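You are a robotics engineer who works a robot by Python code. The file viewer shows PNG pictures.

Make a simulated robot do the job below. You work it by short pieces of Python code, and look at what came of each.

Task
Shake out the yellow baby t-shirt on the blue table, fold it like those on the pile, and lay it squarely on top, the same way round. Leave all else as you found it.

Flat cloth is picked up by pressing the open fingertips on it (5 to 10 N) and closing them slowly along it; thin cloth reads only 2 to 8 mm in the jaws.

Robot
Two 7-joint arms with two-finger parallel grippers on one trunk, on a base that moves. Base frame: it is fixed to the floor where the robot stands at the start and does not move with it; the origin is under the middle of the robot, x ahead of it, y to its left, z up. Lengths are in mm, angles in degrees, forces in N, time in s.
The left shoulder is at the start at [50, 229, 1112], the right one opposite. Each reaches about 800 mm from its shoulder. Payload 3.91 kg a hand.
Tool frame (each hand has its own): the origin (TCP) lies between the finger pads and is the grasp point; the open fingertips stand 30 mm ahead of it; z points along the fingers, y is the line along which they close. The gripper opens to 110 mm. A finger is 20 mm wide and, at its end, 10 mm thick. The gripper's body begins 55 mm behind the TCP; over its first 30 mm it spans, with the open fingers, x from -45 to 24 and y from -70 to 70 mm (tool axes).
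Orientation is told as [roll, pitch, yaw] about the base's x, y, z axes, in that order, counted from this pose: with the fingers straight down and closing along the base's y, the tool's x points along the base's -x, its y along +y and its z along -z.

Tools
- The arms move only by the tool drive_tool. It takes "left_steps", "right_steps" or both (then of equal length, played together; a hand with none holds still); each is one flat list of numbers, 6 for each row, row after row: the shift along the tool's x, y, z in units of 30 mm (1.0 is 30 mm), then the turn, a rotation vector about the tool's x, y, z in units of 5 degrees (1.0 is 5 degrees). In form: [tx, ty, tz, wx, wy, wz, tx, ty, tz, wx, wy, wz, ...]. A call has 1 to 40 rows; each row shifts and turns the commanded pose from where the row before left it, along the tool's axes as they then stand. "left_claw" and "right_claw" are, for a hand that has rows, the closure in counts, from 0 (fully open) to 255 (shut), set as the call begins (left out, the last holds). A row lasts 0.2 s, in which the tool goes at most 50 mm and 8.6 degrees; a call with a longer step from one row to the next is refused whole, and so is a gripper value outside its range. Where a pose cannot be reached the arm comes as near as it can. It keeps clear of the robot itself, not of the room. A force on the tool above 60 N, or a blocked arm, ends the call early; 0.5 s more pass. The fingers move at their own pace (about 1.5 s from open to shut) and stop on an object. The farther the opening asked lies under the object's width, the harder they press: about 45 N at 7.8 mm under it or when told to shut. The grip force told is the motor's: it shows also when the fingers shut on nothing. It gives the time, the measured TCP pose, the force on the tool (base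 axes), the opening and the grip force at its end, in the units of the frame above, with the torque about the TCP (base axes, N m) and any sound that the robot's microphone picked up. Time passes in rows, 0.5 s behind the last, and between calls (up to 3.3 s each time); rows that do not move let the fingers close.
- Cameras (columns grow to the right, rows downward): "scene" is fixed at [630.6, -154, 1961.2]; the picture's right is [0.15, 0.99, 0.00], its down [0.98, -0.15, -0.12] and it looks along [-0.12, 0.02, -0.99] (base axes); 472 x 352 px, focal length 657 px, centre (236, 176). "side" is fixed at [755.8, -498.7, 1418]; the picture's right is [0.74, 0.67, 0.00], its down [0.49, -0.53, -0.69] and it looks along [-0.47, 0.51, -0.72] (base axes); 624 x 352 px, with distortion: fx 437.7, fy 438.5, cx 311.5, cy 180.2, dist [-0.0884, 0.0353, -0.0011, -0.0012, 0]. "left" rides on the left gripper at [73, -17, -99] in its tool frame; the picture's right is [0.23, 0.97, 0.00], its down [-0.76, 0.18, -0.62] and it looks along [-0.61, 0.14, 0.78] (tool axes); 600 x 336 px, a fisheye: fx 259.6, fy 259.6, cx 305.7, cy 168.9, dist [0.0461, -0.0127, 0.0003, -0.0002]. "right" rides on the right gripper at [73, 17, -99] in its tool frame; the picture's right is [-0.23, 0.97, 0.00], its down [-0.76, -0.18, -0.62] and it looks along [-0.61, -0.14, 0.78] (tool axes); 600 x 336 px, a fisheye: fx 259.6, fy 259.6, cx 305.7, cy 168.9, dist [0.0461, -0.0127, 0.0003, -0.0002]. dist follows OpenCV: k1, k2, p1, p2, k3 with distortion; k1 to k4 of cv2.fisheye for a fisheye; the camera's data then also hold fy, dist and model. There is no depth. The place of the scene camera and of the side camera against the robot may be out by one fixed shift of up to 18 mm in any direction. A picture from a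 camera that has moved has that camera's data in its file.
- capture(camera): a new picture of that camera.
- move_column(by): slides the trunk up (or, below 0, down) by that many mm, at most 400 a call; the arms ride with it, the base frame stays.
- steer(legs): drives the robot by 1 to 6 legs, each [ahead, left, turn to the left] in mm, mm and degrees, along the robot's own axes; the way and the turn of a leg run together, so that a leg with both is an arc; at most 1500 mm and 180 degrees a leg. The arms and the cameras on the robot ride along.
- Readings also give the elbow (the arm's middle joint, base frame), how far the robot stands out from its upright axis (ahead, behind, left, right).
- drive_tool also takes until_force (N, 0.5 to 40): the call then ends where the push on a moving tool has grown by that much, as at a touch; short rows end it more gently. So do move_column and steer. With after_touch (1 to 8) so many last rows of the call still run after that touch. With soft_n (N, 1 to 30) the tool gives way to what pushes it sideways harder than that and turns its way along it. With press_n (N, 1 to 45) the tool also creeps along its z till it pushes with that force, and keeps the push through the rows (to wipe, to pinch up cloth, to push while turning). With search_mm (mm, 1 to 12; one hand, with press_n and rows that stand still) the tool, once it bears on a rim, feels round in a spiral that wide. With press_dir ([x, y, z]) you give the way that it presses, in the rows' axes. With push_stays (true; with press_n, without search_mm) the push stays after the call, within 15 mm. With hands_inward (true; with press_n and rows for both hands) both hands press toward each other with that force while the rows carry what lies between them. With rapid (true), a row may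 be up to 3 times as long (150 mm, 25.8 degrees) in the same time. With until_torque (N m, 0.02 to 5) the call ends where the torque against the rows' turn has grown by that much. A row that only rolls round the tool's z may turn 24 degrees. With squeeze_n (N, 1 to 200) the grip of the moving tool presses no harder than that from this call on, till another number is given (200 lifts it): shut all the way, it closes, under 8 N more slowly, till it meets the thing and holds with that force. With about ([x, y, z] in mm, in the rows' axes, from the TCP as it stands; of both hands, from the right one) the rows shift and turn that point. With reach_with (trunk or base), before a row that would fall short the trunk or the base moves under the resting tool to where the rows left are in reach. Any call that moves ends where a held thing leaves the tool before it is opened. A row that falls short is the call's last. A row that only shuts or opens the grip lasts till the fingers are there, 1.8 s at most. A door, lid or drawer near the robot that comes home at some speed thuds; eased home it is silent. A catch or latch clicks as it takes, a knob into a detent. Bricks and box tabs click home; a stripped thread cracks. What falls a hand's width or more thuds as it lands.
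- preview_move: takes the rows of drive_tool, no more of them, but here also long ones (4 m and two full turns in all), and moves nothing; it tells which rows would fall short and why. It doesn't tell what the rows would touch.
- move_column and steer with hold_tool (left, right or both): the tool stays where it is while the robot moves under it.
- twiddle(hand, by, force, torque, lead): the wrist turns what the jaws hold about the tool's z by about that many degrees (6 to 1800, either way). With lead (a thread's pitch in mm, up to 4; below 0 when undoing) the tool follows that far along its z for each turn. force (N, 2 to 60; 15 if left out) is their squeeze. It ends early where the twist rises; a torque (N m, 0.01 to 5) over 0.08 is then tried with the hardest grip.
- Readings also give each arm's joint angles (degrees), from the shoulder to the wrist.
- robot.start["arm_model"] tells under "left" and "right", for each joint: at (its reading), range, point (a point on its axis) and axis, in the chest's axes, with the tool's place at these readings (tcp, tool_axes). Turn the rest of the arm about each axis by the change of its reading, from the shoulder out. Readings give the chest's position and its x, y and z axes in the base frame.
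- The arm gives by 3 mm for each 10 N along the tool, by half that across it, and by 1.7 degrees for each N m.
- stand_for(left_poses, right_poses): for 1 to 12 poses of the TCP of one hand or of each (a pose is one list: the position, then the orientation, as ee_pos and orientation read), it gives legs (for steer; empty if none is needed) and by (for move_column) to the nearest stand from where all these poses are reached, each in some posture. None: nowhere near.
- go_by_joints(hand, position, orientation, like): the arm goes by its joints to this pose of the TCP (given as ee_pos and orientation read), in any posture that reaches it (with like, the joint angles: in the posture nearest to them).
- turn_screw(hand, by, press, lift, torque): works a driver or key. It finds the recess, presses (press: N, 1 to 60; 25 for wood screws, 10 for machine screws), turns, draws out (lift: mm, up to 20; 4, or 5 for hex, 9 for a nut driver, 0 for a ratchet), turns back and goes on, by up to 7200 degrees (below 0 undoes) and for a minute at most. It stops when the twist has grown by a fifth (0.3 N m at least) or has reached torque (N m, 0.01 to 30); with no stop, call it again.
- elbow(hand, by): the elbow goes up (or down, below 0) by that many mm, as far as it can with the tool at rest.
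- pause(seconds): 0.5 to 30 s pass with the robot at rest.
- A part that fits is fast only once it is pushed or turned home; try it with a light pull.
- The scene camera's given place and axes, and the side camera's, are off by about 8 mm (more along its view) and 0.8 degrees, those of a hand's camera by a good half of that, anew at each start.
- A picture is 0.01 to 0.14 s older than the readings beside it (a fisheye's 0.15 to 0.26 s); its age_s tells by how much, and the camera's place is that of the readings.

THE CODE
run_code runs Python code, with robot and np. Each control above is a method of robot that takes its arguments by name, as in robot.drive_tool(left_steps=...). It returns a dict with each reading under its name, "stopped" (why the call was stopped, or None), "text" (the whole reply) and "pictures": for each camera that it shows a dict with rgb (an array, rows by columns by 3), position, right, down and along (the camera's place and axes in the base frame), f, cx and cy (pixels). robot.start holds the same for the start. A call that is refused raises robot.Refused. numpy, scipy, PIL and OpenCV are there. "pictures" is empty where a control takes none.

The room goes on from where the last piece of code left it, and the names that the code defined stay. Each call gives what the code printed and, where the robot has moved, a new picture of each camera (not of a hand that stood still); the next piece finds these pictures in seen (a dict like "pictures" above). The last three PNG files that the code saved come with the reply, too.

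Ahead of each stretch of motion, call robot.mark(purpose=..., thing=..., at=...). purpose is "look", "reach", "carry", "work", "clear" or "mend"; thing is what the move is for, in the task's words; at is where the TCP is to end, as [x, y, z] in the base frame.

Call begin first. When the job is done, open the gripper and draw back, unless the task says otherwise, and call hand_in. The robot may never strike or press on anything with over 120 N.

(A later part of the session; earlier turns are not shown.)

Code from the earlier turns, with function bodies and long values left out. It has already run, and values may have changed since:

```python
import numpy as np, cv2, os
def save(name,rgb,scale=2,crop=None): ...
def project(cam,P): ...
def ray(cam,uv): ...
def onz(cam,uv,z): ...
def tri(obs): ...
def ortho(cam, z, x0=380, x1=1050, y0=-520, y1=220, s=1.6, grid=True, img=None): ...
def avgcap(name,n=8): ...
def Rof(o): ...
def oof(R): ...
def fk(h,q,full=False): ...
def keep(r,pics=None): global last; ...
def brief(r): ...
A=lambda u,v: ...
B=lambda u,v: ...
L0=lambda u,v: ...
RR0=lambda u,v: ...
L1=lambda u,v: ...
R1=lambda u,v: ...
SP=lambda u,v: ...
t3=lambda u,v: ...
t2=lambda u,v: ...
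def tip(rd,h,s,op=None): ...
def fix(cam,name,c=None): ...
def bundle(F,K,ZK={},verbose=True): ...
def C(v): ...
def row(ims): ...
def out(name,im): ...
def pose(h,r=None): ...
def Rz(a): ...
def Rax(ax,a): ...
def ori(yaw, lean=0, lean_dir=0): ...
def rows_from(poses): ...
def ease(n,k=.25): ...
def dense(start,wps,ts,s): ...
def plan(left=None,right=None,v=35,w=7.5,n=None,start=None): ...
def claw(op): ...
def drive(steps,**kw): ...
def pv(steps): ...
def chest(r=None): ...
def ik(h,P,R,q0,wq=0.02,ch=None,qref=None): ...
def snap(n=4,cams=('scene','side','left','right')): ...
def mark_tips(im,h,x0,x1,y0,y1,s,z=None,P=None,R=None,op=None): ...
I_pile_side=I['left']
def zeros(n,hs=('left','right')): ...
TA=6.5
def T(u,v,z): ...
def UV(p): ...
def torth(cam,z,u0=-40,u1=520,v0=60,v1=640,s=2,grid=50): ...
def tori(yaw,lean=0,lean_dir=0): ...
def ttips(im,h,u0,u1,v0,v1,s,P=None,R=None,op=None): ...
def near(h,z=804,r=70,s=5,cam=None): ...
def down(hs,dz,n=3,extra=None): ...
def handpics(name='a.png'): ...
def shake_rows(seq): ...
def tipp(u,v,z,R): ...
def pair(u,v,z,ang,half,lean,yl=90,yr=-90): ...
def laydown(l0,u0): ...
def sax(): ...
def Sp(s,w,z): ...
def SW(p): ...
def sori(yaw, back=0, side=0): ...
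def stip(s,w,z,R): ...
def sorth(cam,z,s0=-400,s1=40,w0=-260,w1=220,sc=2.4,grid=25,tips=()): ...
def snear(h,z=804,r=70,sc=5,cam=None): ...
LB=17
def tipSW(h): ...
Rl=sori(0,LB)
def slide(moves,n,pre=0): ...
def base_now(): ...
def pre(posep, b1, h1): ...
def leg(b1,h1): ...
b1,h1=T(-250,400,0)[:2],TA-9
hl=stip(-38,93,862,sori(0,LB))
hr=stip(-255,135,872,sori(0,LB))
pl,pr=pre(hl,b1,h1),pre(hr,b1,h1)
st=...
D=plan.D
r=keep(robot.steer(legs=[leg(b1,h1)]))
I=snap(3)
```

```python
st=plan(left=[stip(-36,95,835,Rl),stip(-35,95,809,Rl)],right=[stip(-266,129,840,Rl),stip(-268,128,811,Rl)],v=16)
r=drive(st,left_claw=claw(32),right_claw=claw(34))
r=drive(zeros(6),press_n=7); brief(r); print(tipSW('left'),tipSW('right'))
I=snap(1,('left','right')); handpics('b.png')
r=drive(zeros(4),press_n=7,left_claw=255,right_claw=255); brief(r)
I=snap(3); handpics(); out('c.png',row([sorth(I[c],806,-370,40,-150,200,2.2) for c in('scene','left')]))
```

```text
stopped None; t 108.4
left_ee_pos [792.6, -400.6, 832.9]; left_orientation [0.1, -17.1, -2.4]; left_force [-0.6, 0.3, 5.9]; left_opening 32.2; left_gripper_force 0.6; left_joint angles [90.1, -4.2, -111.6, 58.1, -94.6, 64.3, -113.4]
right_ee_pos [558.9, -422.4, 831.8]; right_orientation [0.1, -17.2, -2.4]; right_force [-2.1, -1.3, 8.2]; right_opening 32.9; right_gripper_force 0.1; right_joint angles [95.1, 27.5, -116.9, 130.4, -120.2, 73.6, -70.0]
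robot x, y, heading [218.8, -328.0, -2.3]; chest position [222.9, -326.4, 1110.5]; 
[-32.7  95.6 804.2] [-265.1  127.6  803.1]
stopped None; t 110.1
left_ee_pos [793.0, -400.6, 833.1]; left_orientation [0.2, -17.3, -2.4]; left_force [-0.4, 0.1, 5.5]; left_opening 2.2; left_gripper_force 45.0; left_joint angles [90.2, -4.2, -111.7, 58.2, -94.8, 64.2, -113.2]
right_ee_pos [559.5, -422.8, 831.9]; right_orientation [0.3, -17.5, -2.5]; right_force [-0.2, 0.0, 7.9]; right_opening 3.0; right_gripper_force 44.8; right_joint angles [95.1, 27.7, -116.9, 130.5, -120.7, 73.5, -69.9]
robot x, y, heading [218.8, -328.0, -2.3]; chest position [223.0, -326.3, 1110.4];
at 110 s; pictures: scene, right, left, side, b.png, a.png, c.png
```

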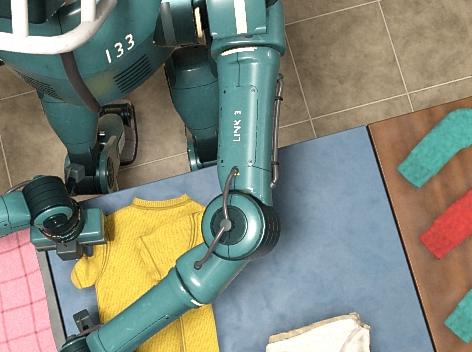

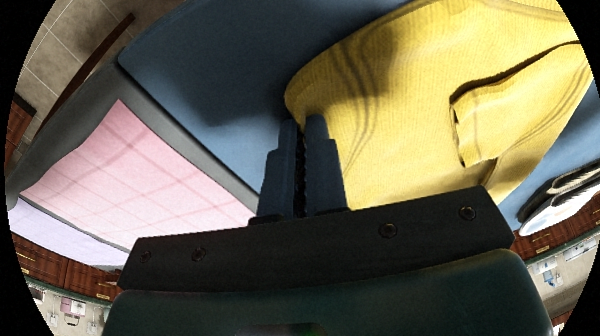

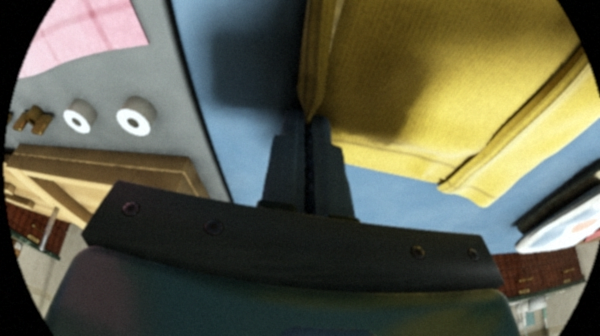

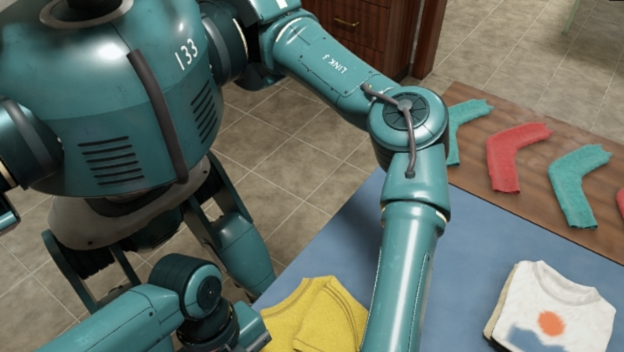

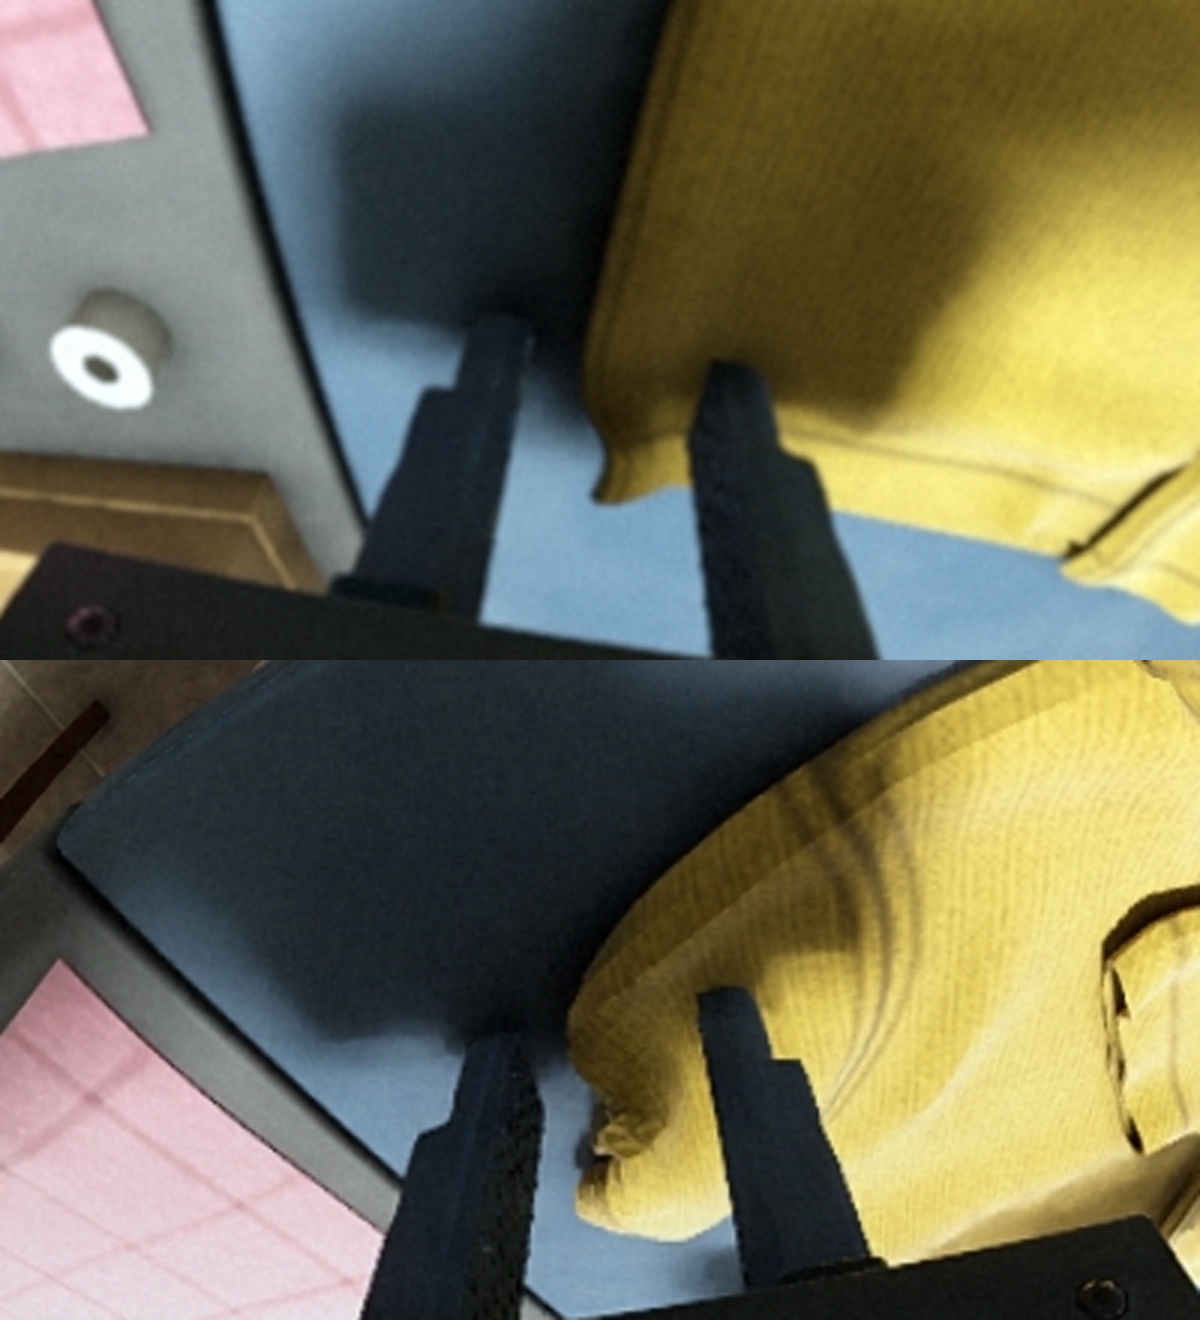

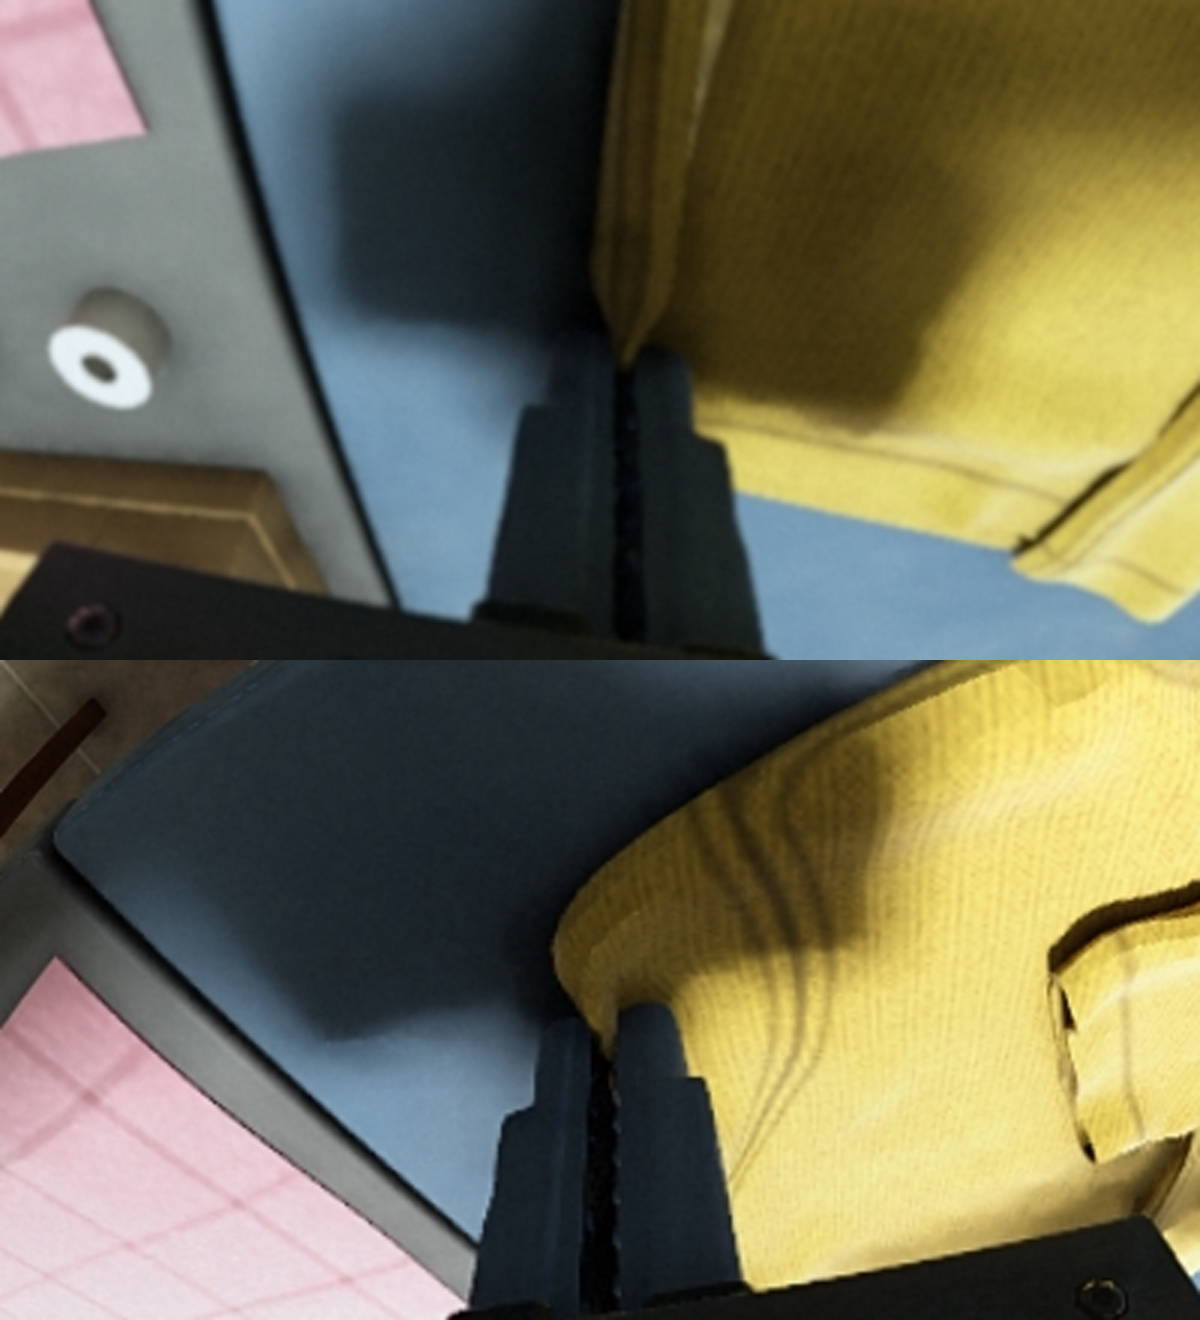

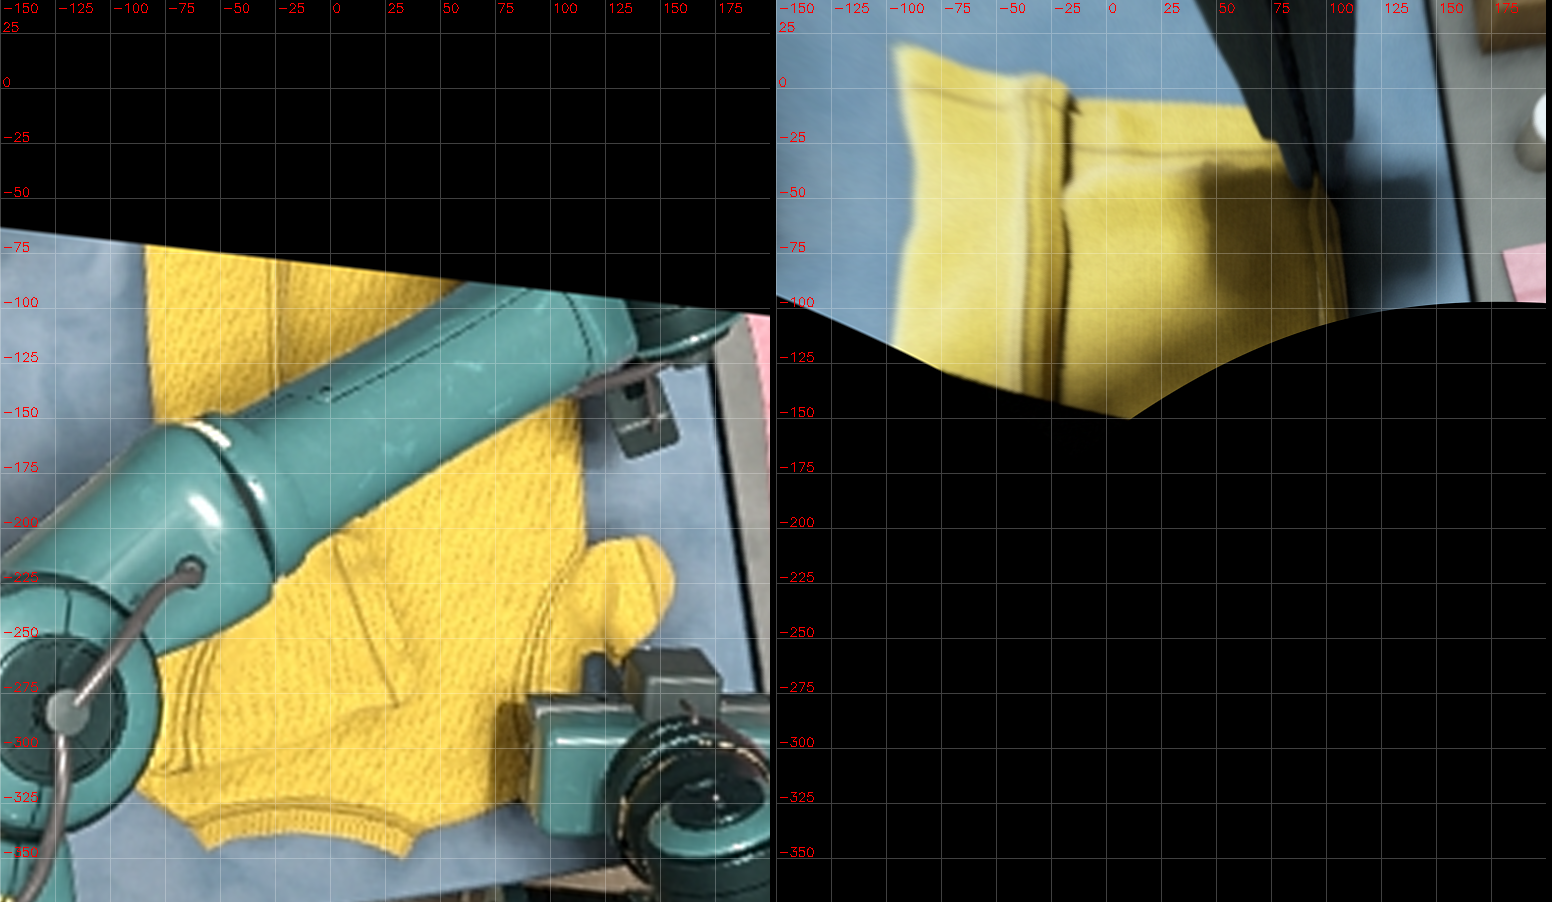

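```python
robot.mark(purpose='work',thing='yellow baby t-shirt: fold its right side in',at=stip(-265,0,820,Rl)[0].round().tolist())
st=plan(left=[stip(-33,91,826,Rl),stip(-34,63,841,Rl),stip(-34,36,832,Rl),stip(-35,22,815,Rl)],
        right=[stip(-265,113,842,Rl),stip(-266,64,864,Rl),stip(-267,20,847,Rl),stip(-268,0,821,Rl)],v=14); pv(st)
r=drive(st); brief(r)
I=snap(3); handpics(); out('c.png',row([sorth(I[c],809,-370,40,-130,130,2.2) for c in('scene','left','right')]))
```

```text
16 rows: every row is in reach
stopped None; t 113.7
left_ee_pos [793.7, -326.2, 840.5]; left_orientation [-0.1, -16.7, -2.6]; left_force [-0.1, -0.5, 0.8]; left_opening 2.2; left_gripper_force 44.9; left_joint angles [93.2, 9.5, -112.3, 72.5, -96.3, 62.7, -113.1]
right_ee_pos [562.4, -294.9, 845.8]; right_orientation [-0.5, -16.8, -2.2]; right_force [-0.5, -0.2, 0.4]; right_opening 3.0; right_gripper_force 44.8; right_joint angles [93.8, 3.1, -108.9, 113.1, -109.8, 78.1, -65.9]
robot x, y, heading [218.8, -328.0, -2.3]; chest position [223.8, -326.3, 1110.6];
at 114 s; pictures: scene, right, left, side, a.png, c.png
```

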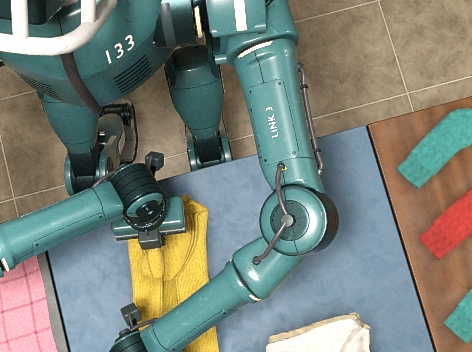

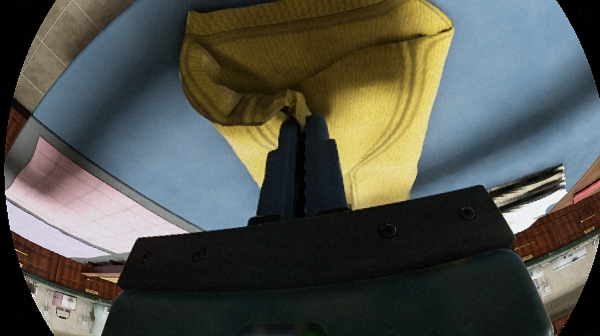

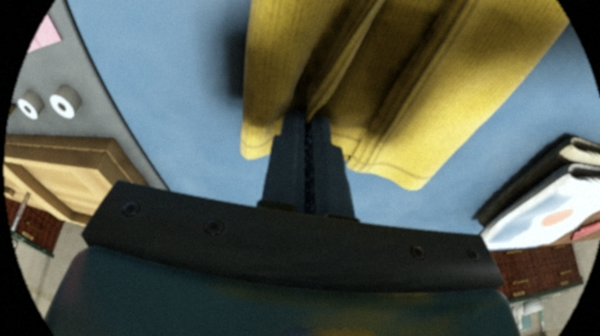

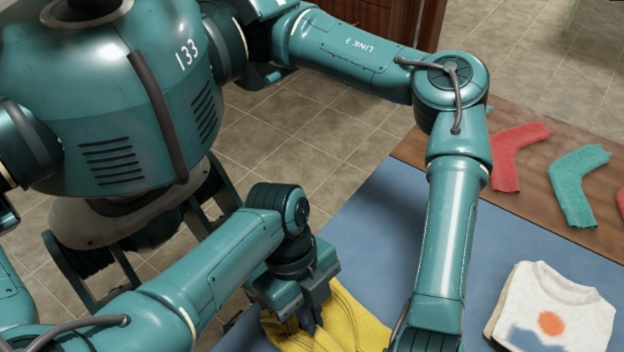

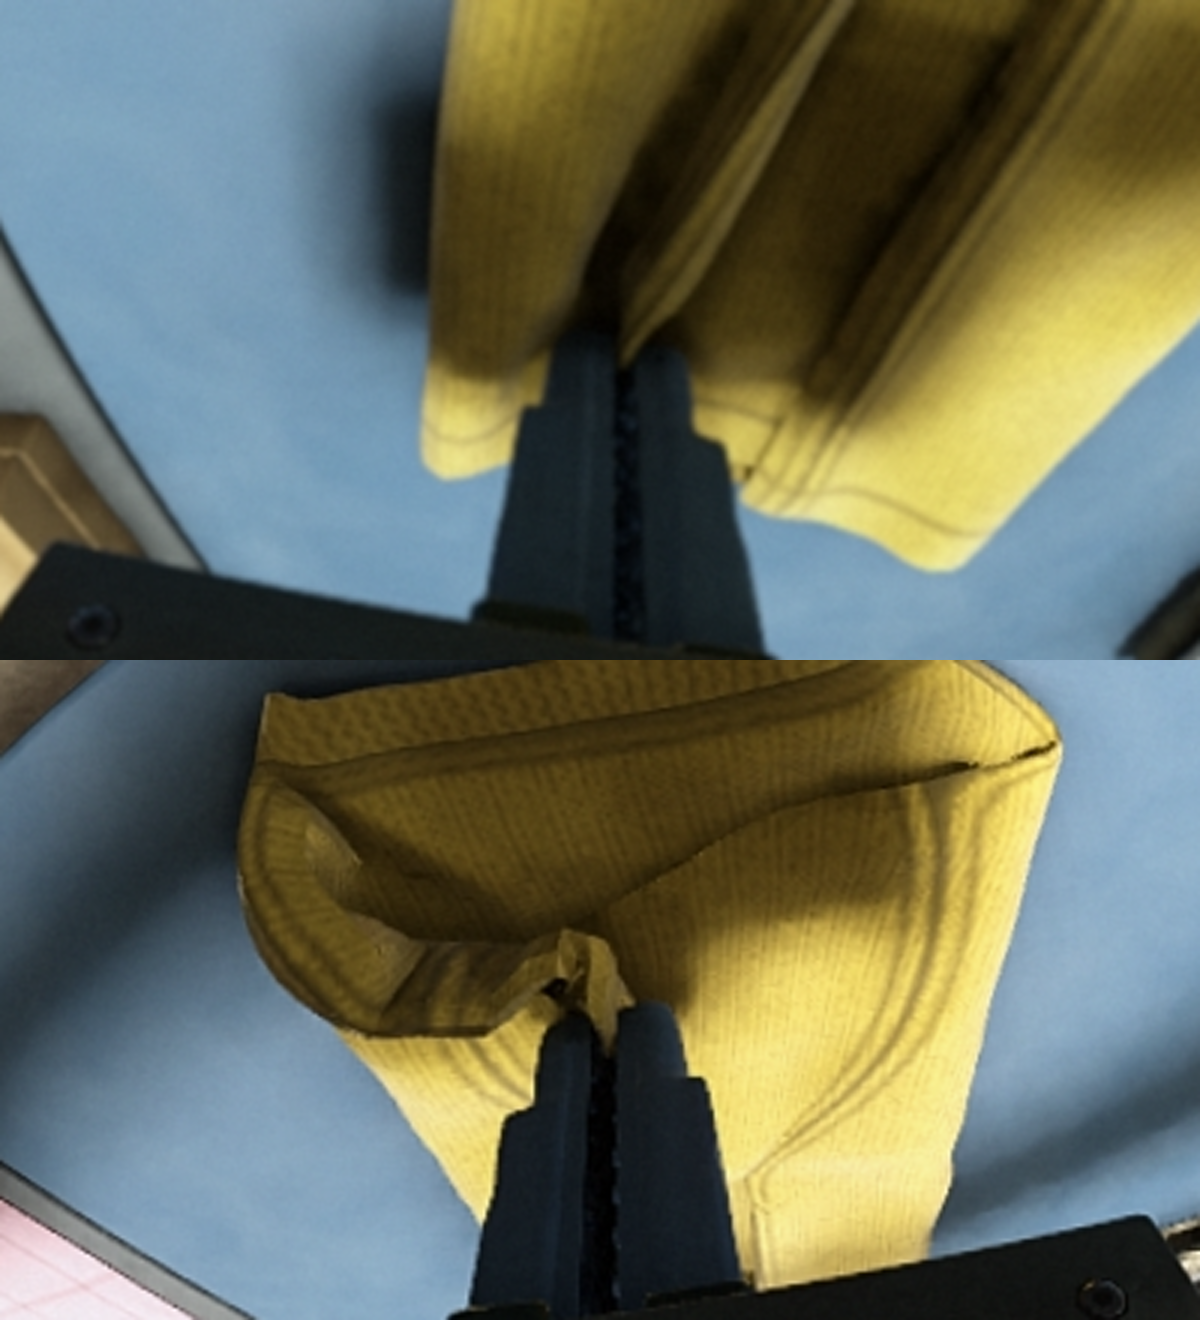

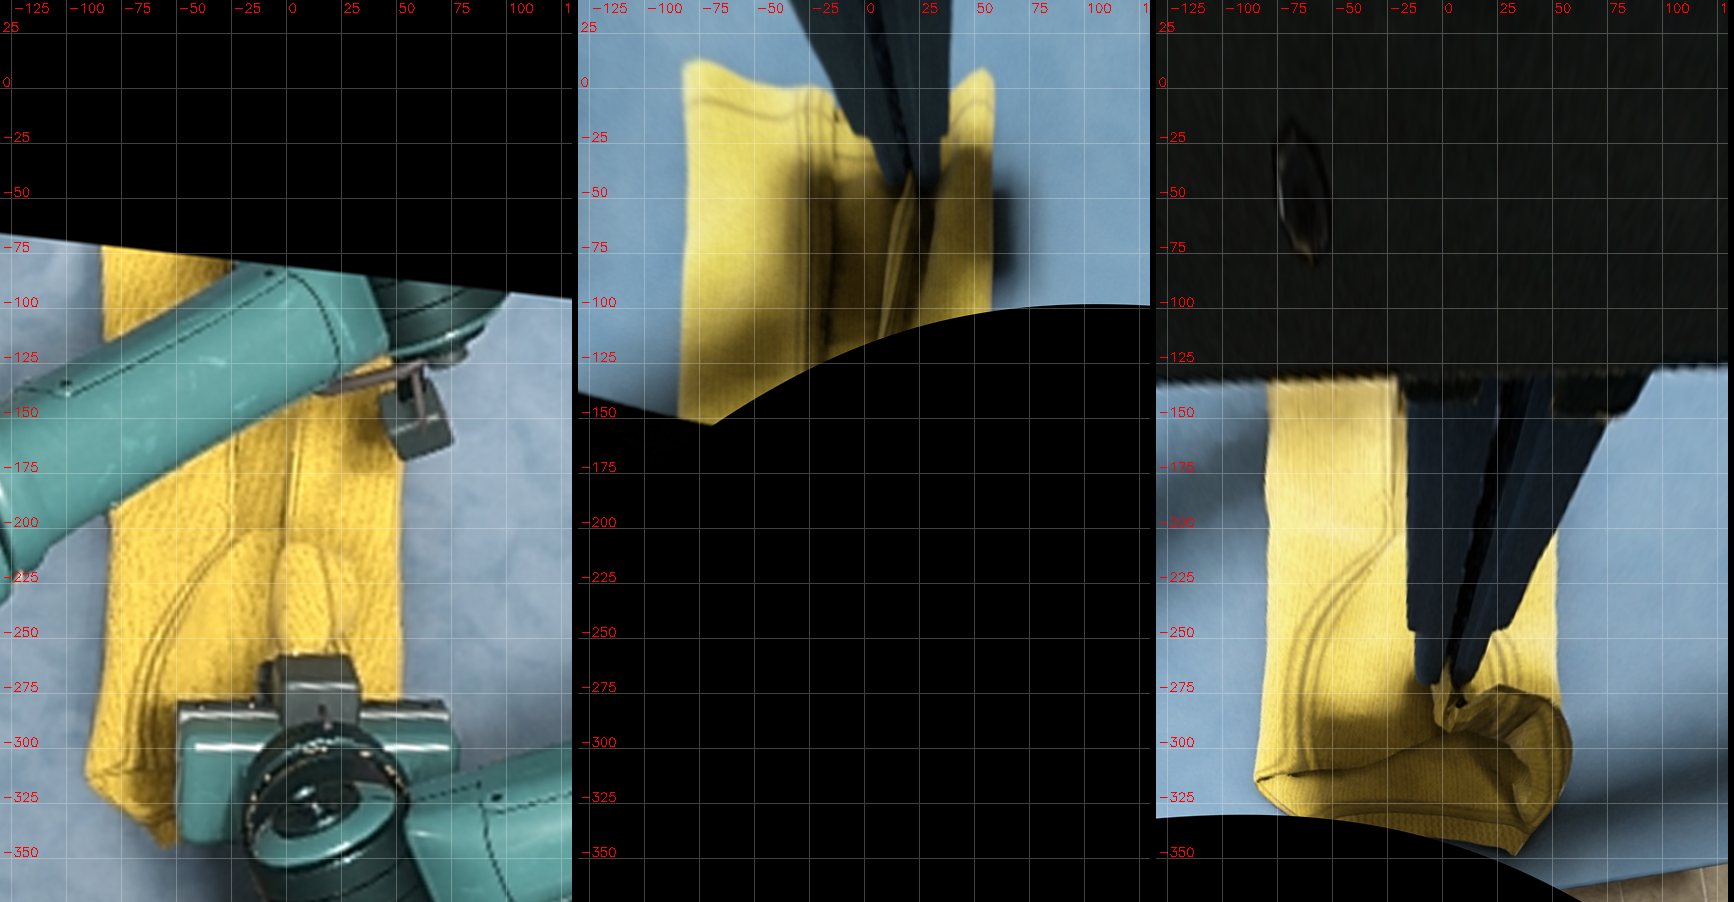

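```python
st=plan(left=[stip(-35,25,812,Rl)],right=[stip(-270,7,820,Rl)],n=3)
r=drive(st)
r=drive(zeros(1),left_claw=claw(24),right_claw=claw(30)); brief(r)
I=snap(3); handpics(); out('c.png',row([sorth(I[c],809,-370,40,-130,130,2.2) for c in('scene','left','right')]))
```

```text
stopped None; t 115.7
left_ee_pos [793.2, -330.1, 840.9]; left_orientation [-0.2, -16.7, -2.6]; left_force [0.1, 0.1, 0.1]; left_opening 24.1; left_gripper_force 0.0; left_joint angles [93.2, 8.9, -112.2, 72.2, -96.2, 62.9, -112.9]
right_ee_pos [559.3, -301.3, 849.0]; right_orientation [0.1, -16.8, -2.8]; right_force [-0.4, 0.2, -0.1]; right_opening 30.0; right_gripper_force 0.1; right_joint angles [94.2, 4.4, -108.7, 115.0, -110.1, 78.2, -64.8]
robot x, y, heading [218.8, -328.0, -2.3]; chest position [223.8, -326.3, 1110.6];
at 116 s; pictures: scene, right, left, side, a.png, c.png
```

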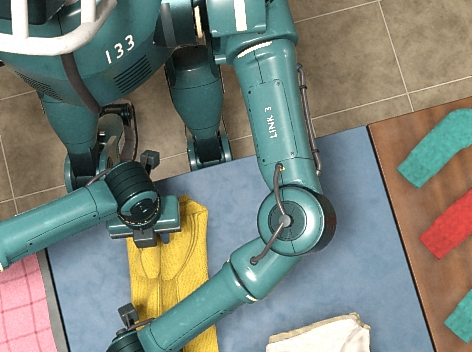

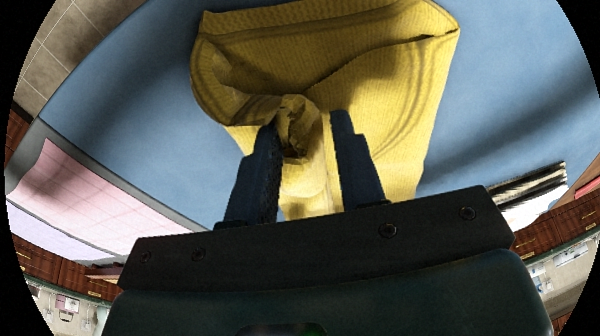

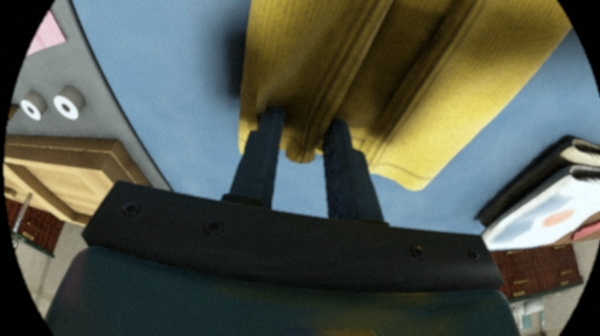

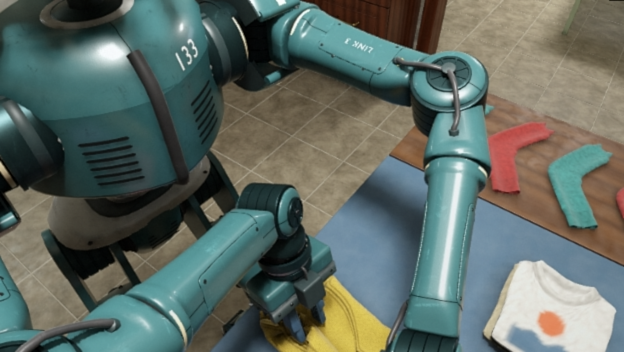

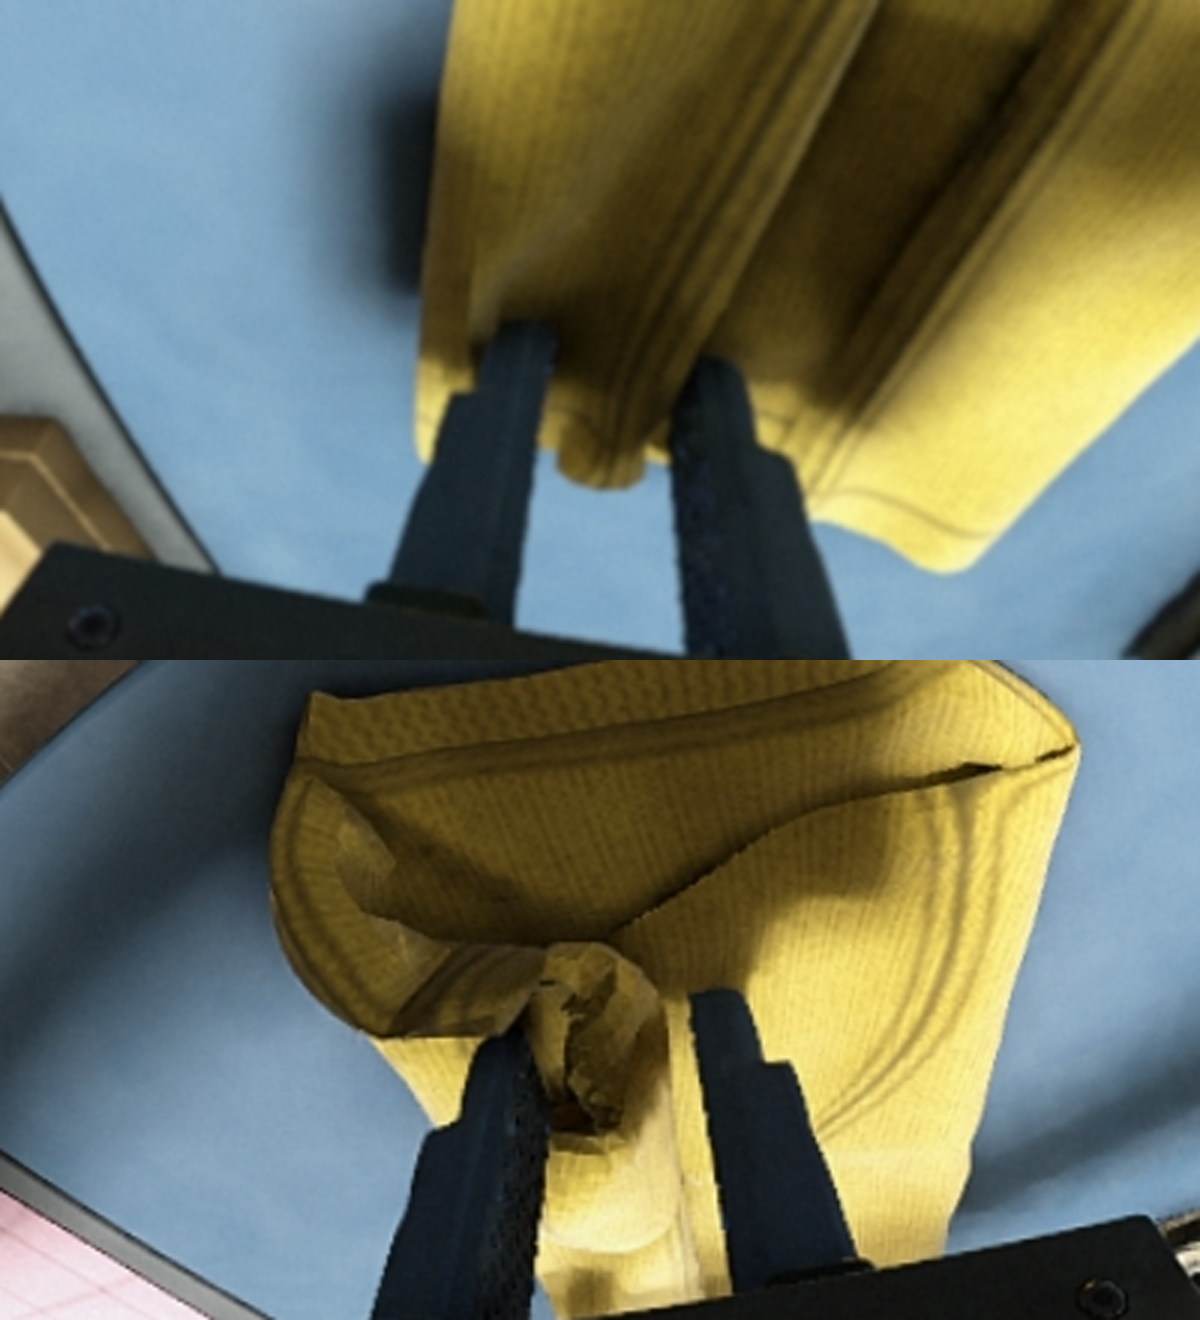

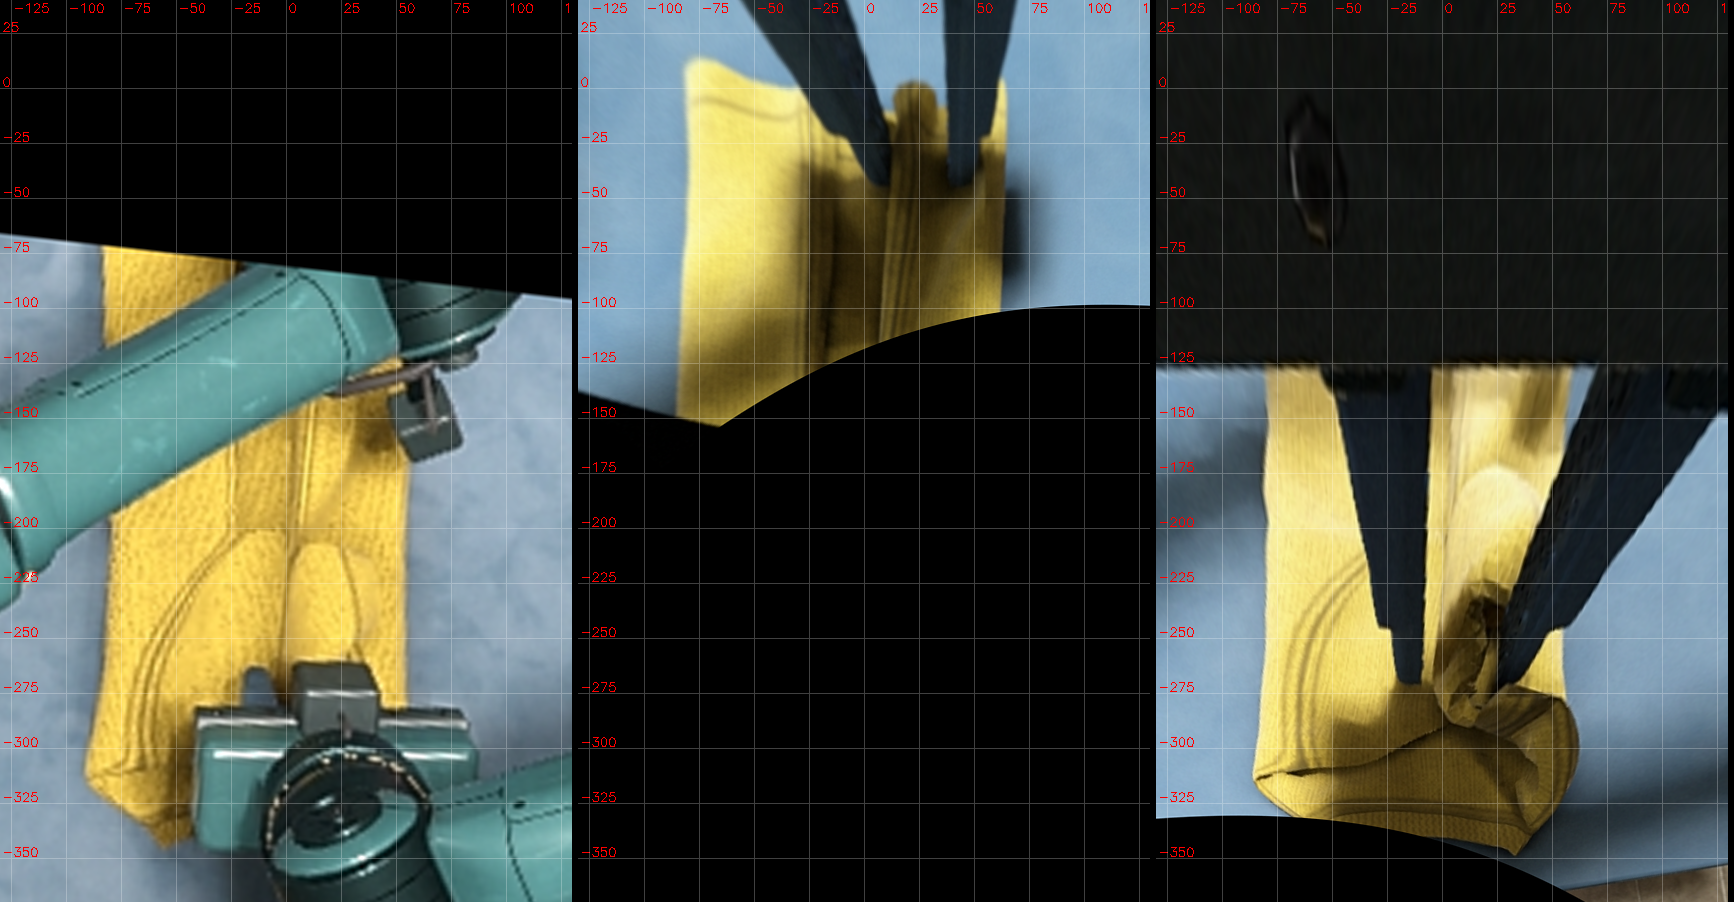

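```python
robot.mark(purpose='clear',thing='yellow baby t-shirt: stroke the right cuff open and let go',at=stip(-200,60,900,Rl)[0].round().tolist())
st=plan(left=[stip(-32,8,812,Rl),stip(-30,-6,813,Rl),stip(-30,-12,835,Rl),stip(-30,-25,865,Rl)],
        right=[stip(-262,-25,819,Rl),stip(-255,-58,818,Rl),stip(-255,-60,845,Rl),stip(-255,-30,880,Rl)],v=13); pv(st)
r=drive(st); brief(r)
I=snap(3); handpics(); out('c.png',row([sorth(I[c],809,-370,40,-130,130,2.2) for c in('scene','left','right')]))
```

```text
13 rows: every row is in reach
stopped None; t 118.9
left_ee_pos [799.9, -280.3, 893.2]; left_orientation [0.2, -17.3, -2.8]; left_force [0.1, -0.3, 0.1]; left_opening 24.1; left_gripper_force 0.1; left_joint angles [99.1, 17.8, -110.5, 79.3, -94.0, 66.1, -116.6]
right_ee_pos [575.6, -265.4, 909.0]; right_orientation [0.0, -16.9, -2.4]; right_force [-0.3, 0.2, -0.1]; right_opening 30.0; right_gripper_force 0.0; right_joint angles [98.7, 0.5, -100.5, 108.1, -101.1, 82.6, -70.9]
robot x, y, heading [218.8, -328.0, -2.3]; chest position [223.8, -326.3, 1110.6];
at 119 s; pictures: scene, right, left, side, a.png, c.png
```

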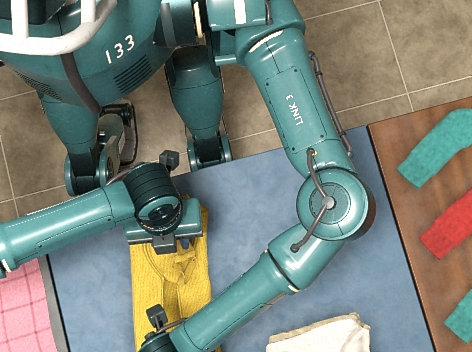

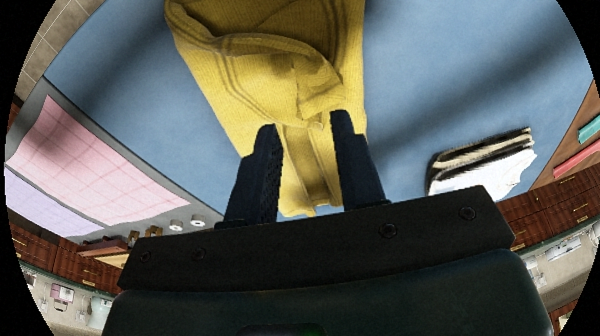

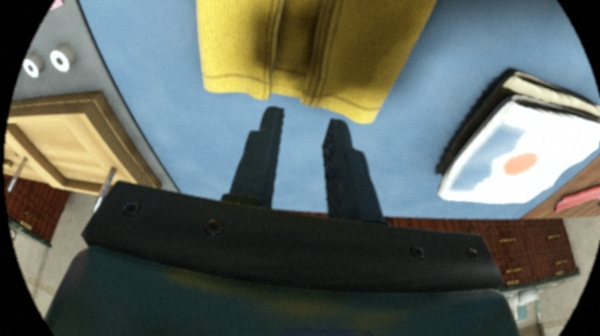

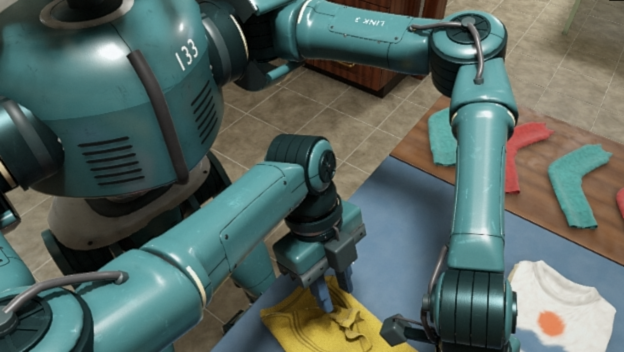

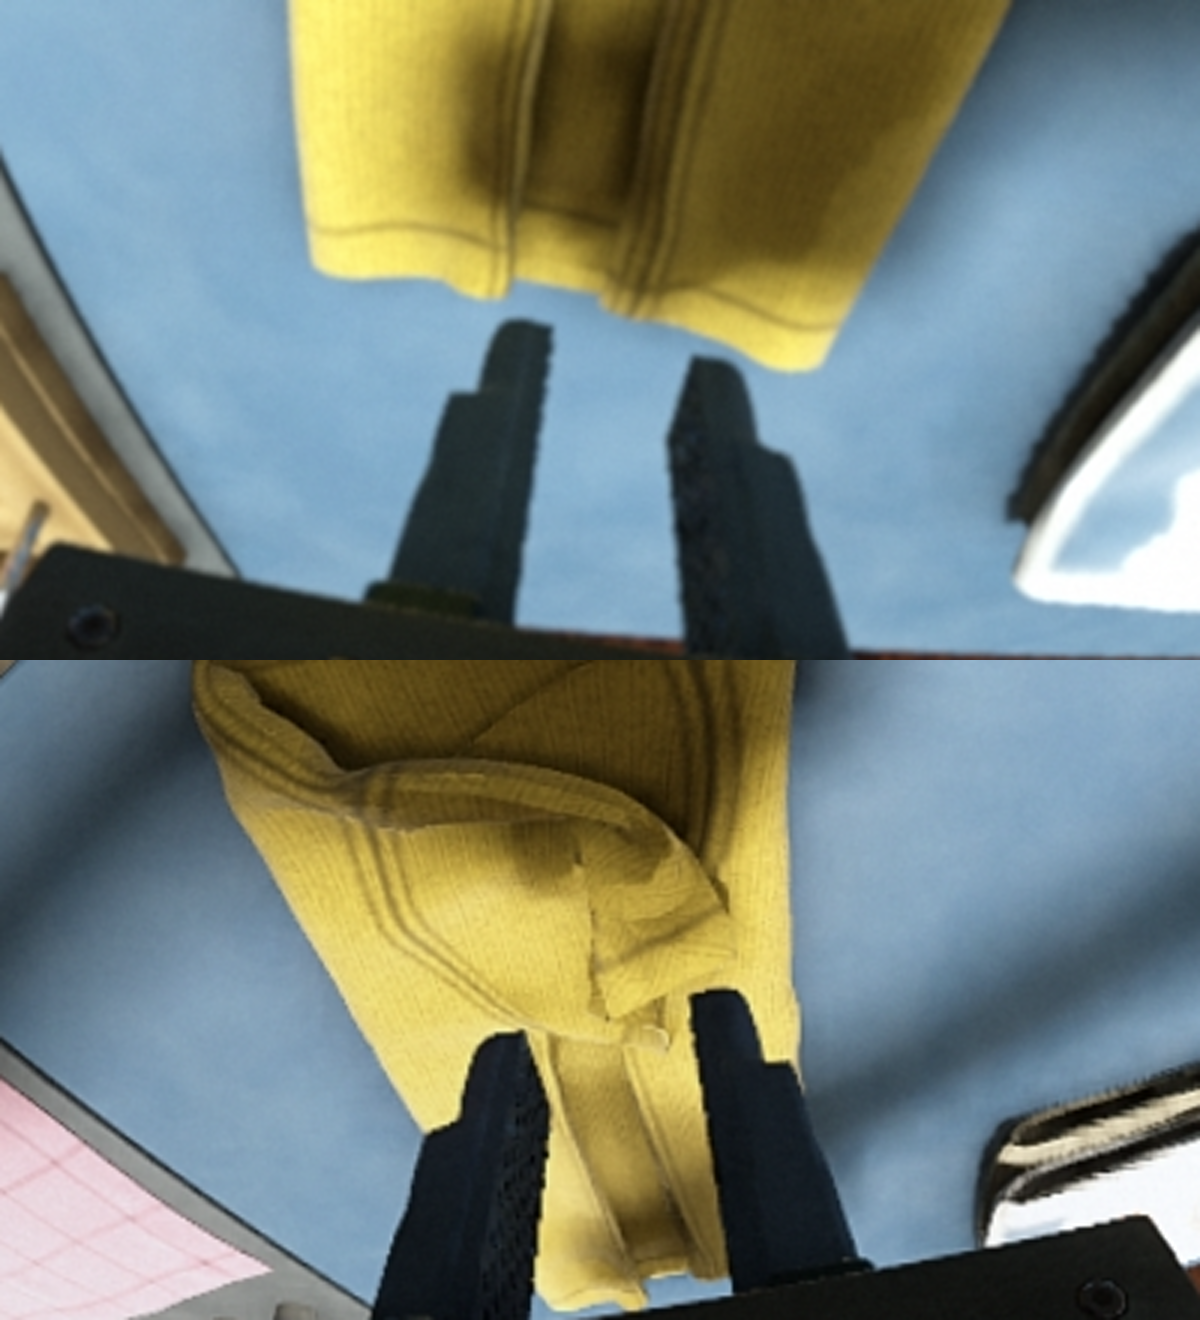

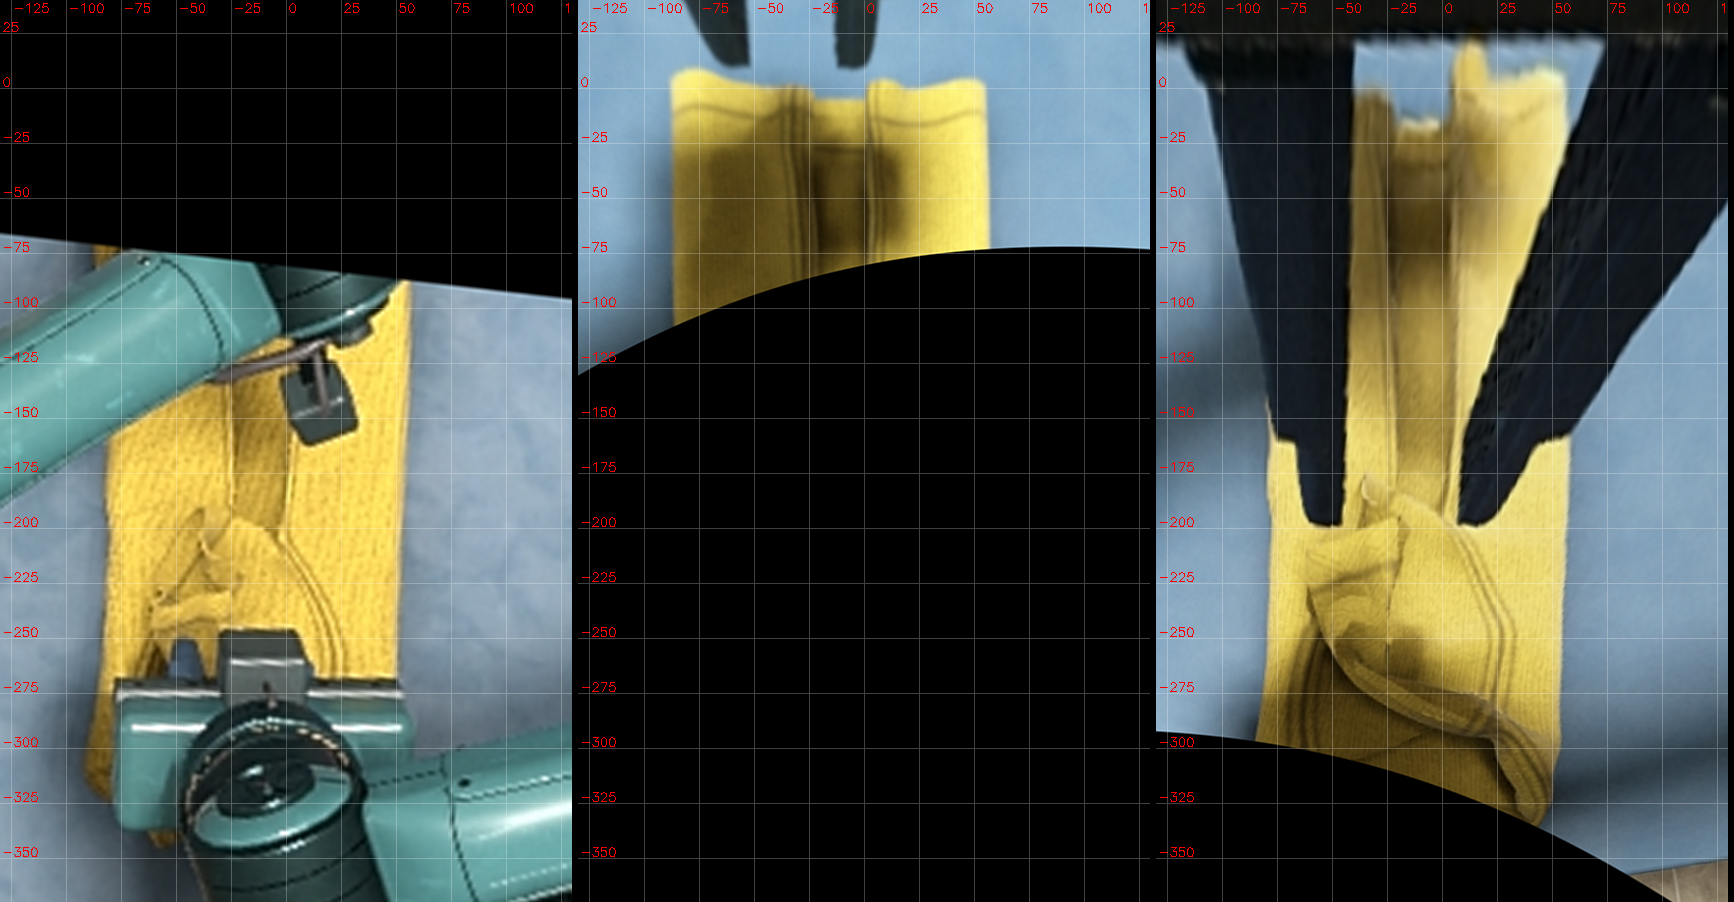

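```python
save('a.png',I_pile_side['rgb'],6,(0,0,200,210))
save('b.png',I['right']['rgb'],8,(415,110,555,210))
out('c.png',row([torth(c,836,280,480,80,310,3.4,25) for c in (C('sd'),C('l1'))]))
```

```text
at 119 s; pictures: a.png, b.png, c.png
```

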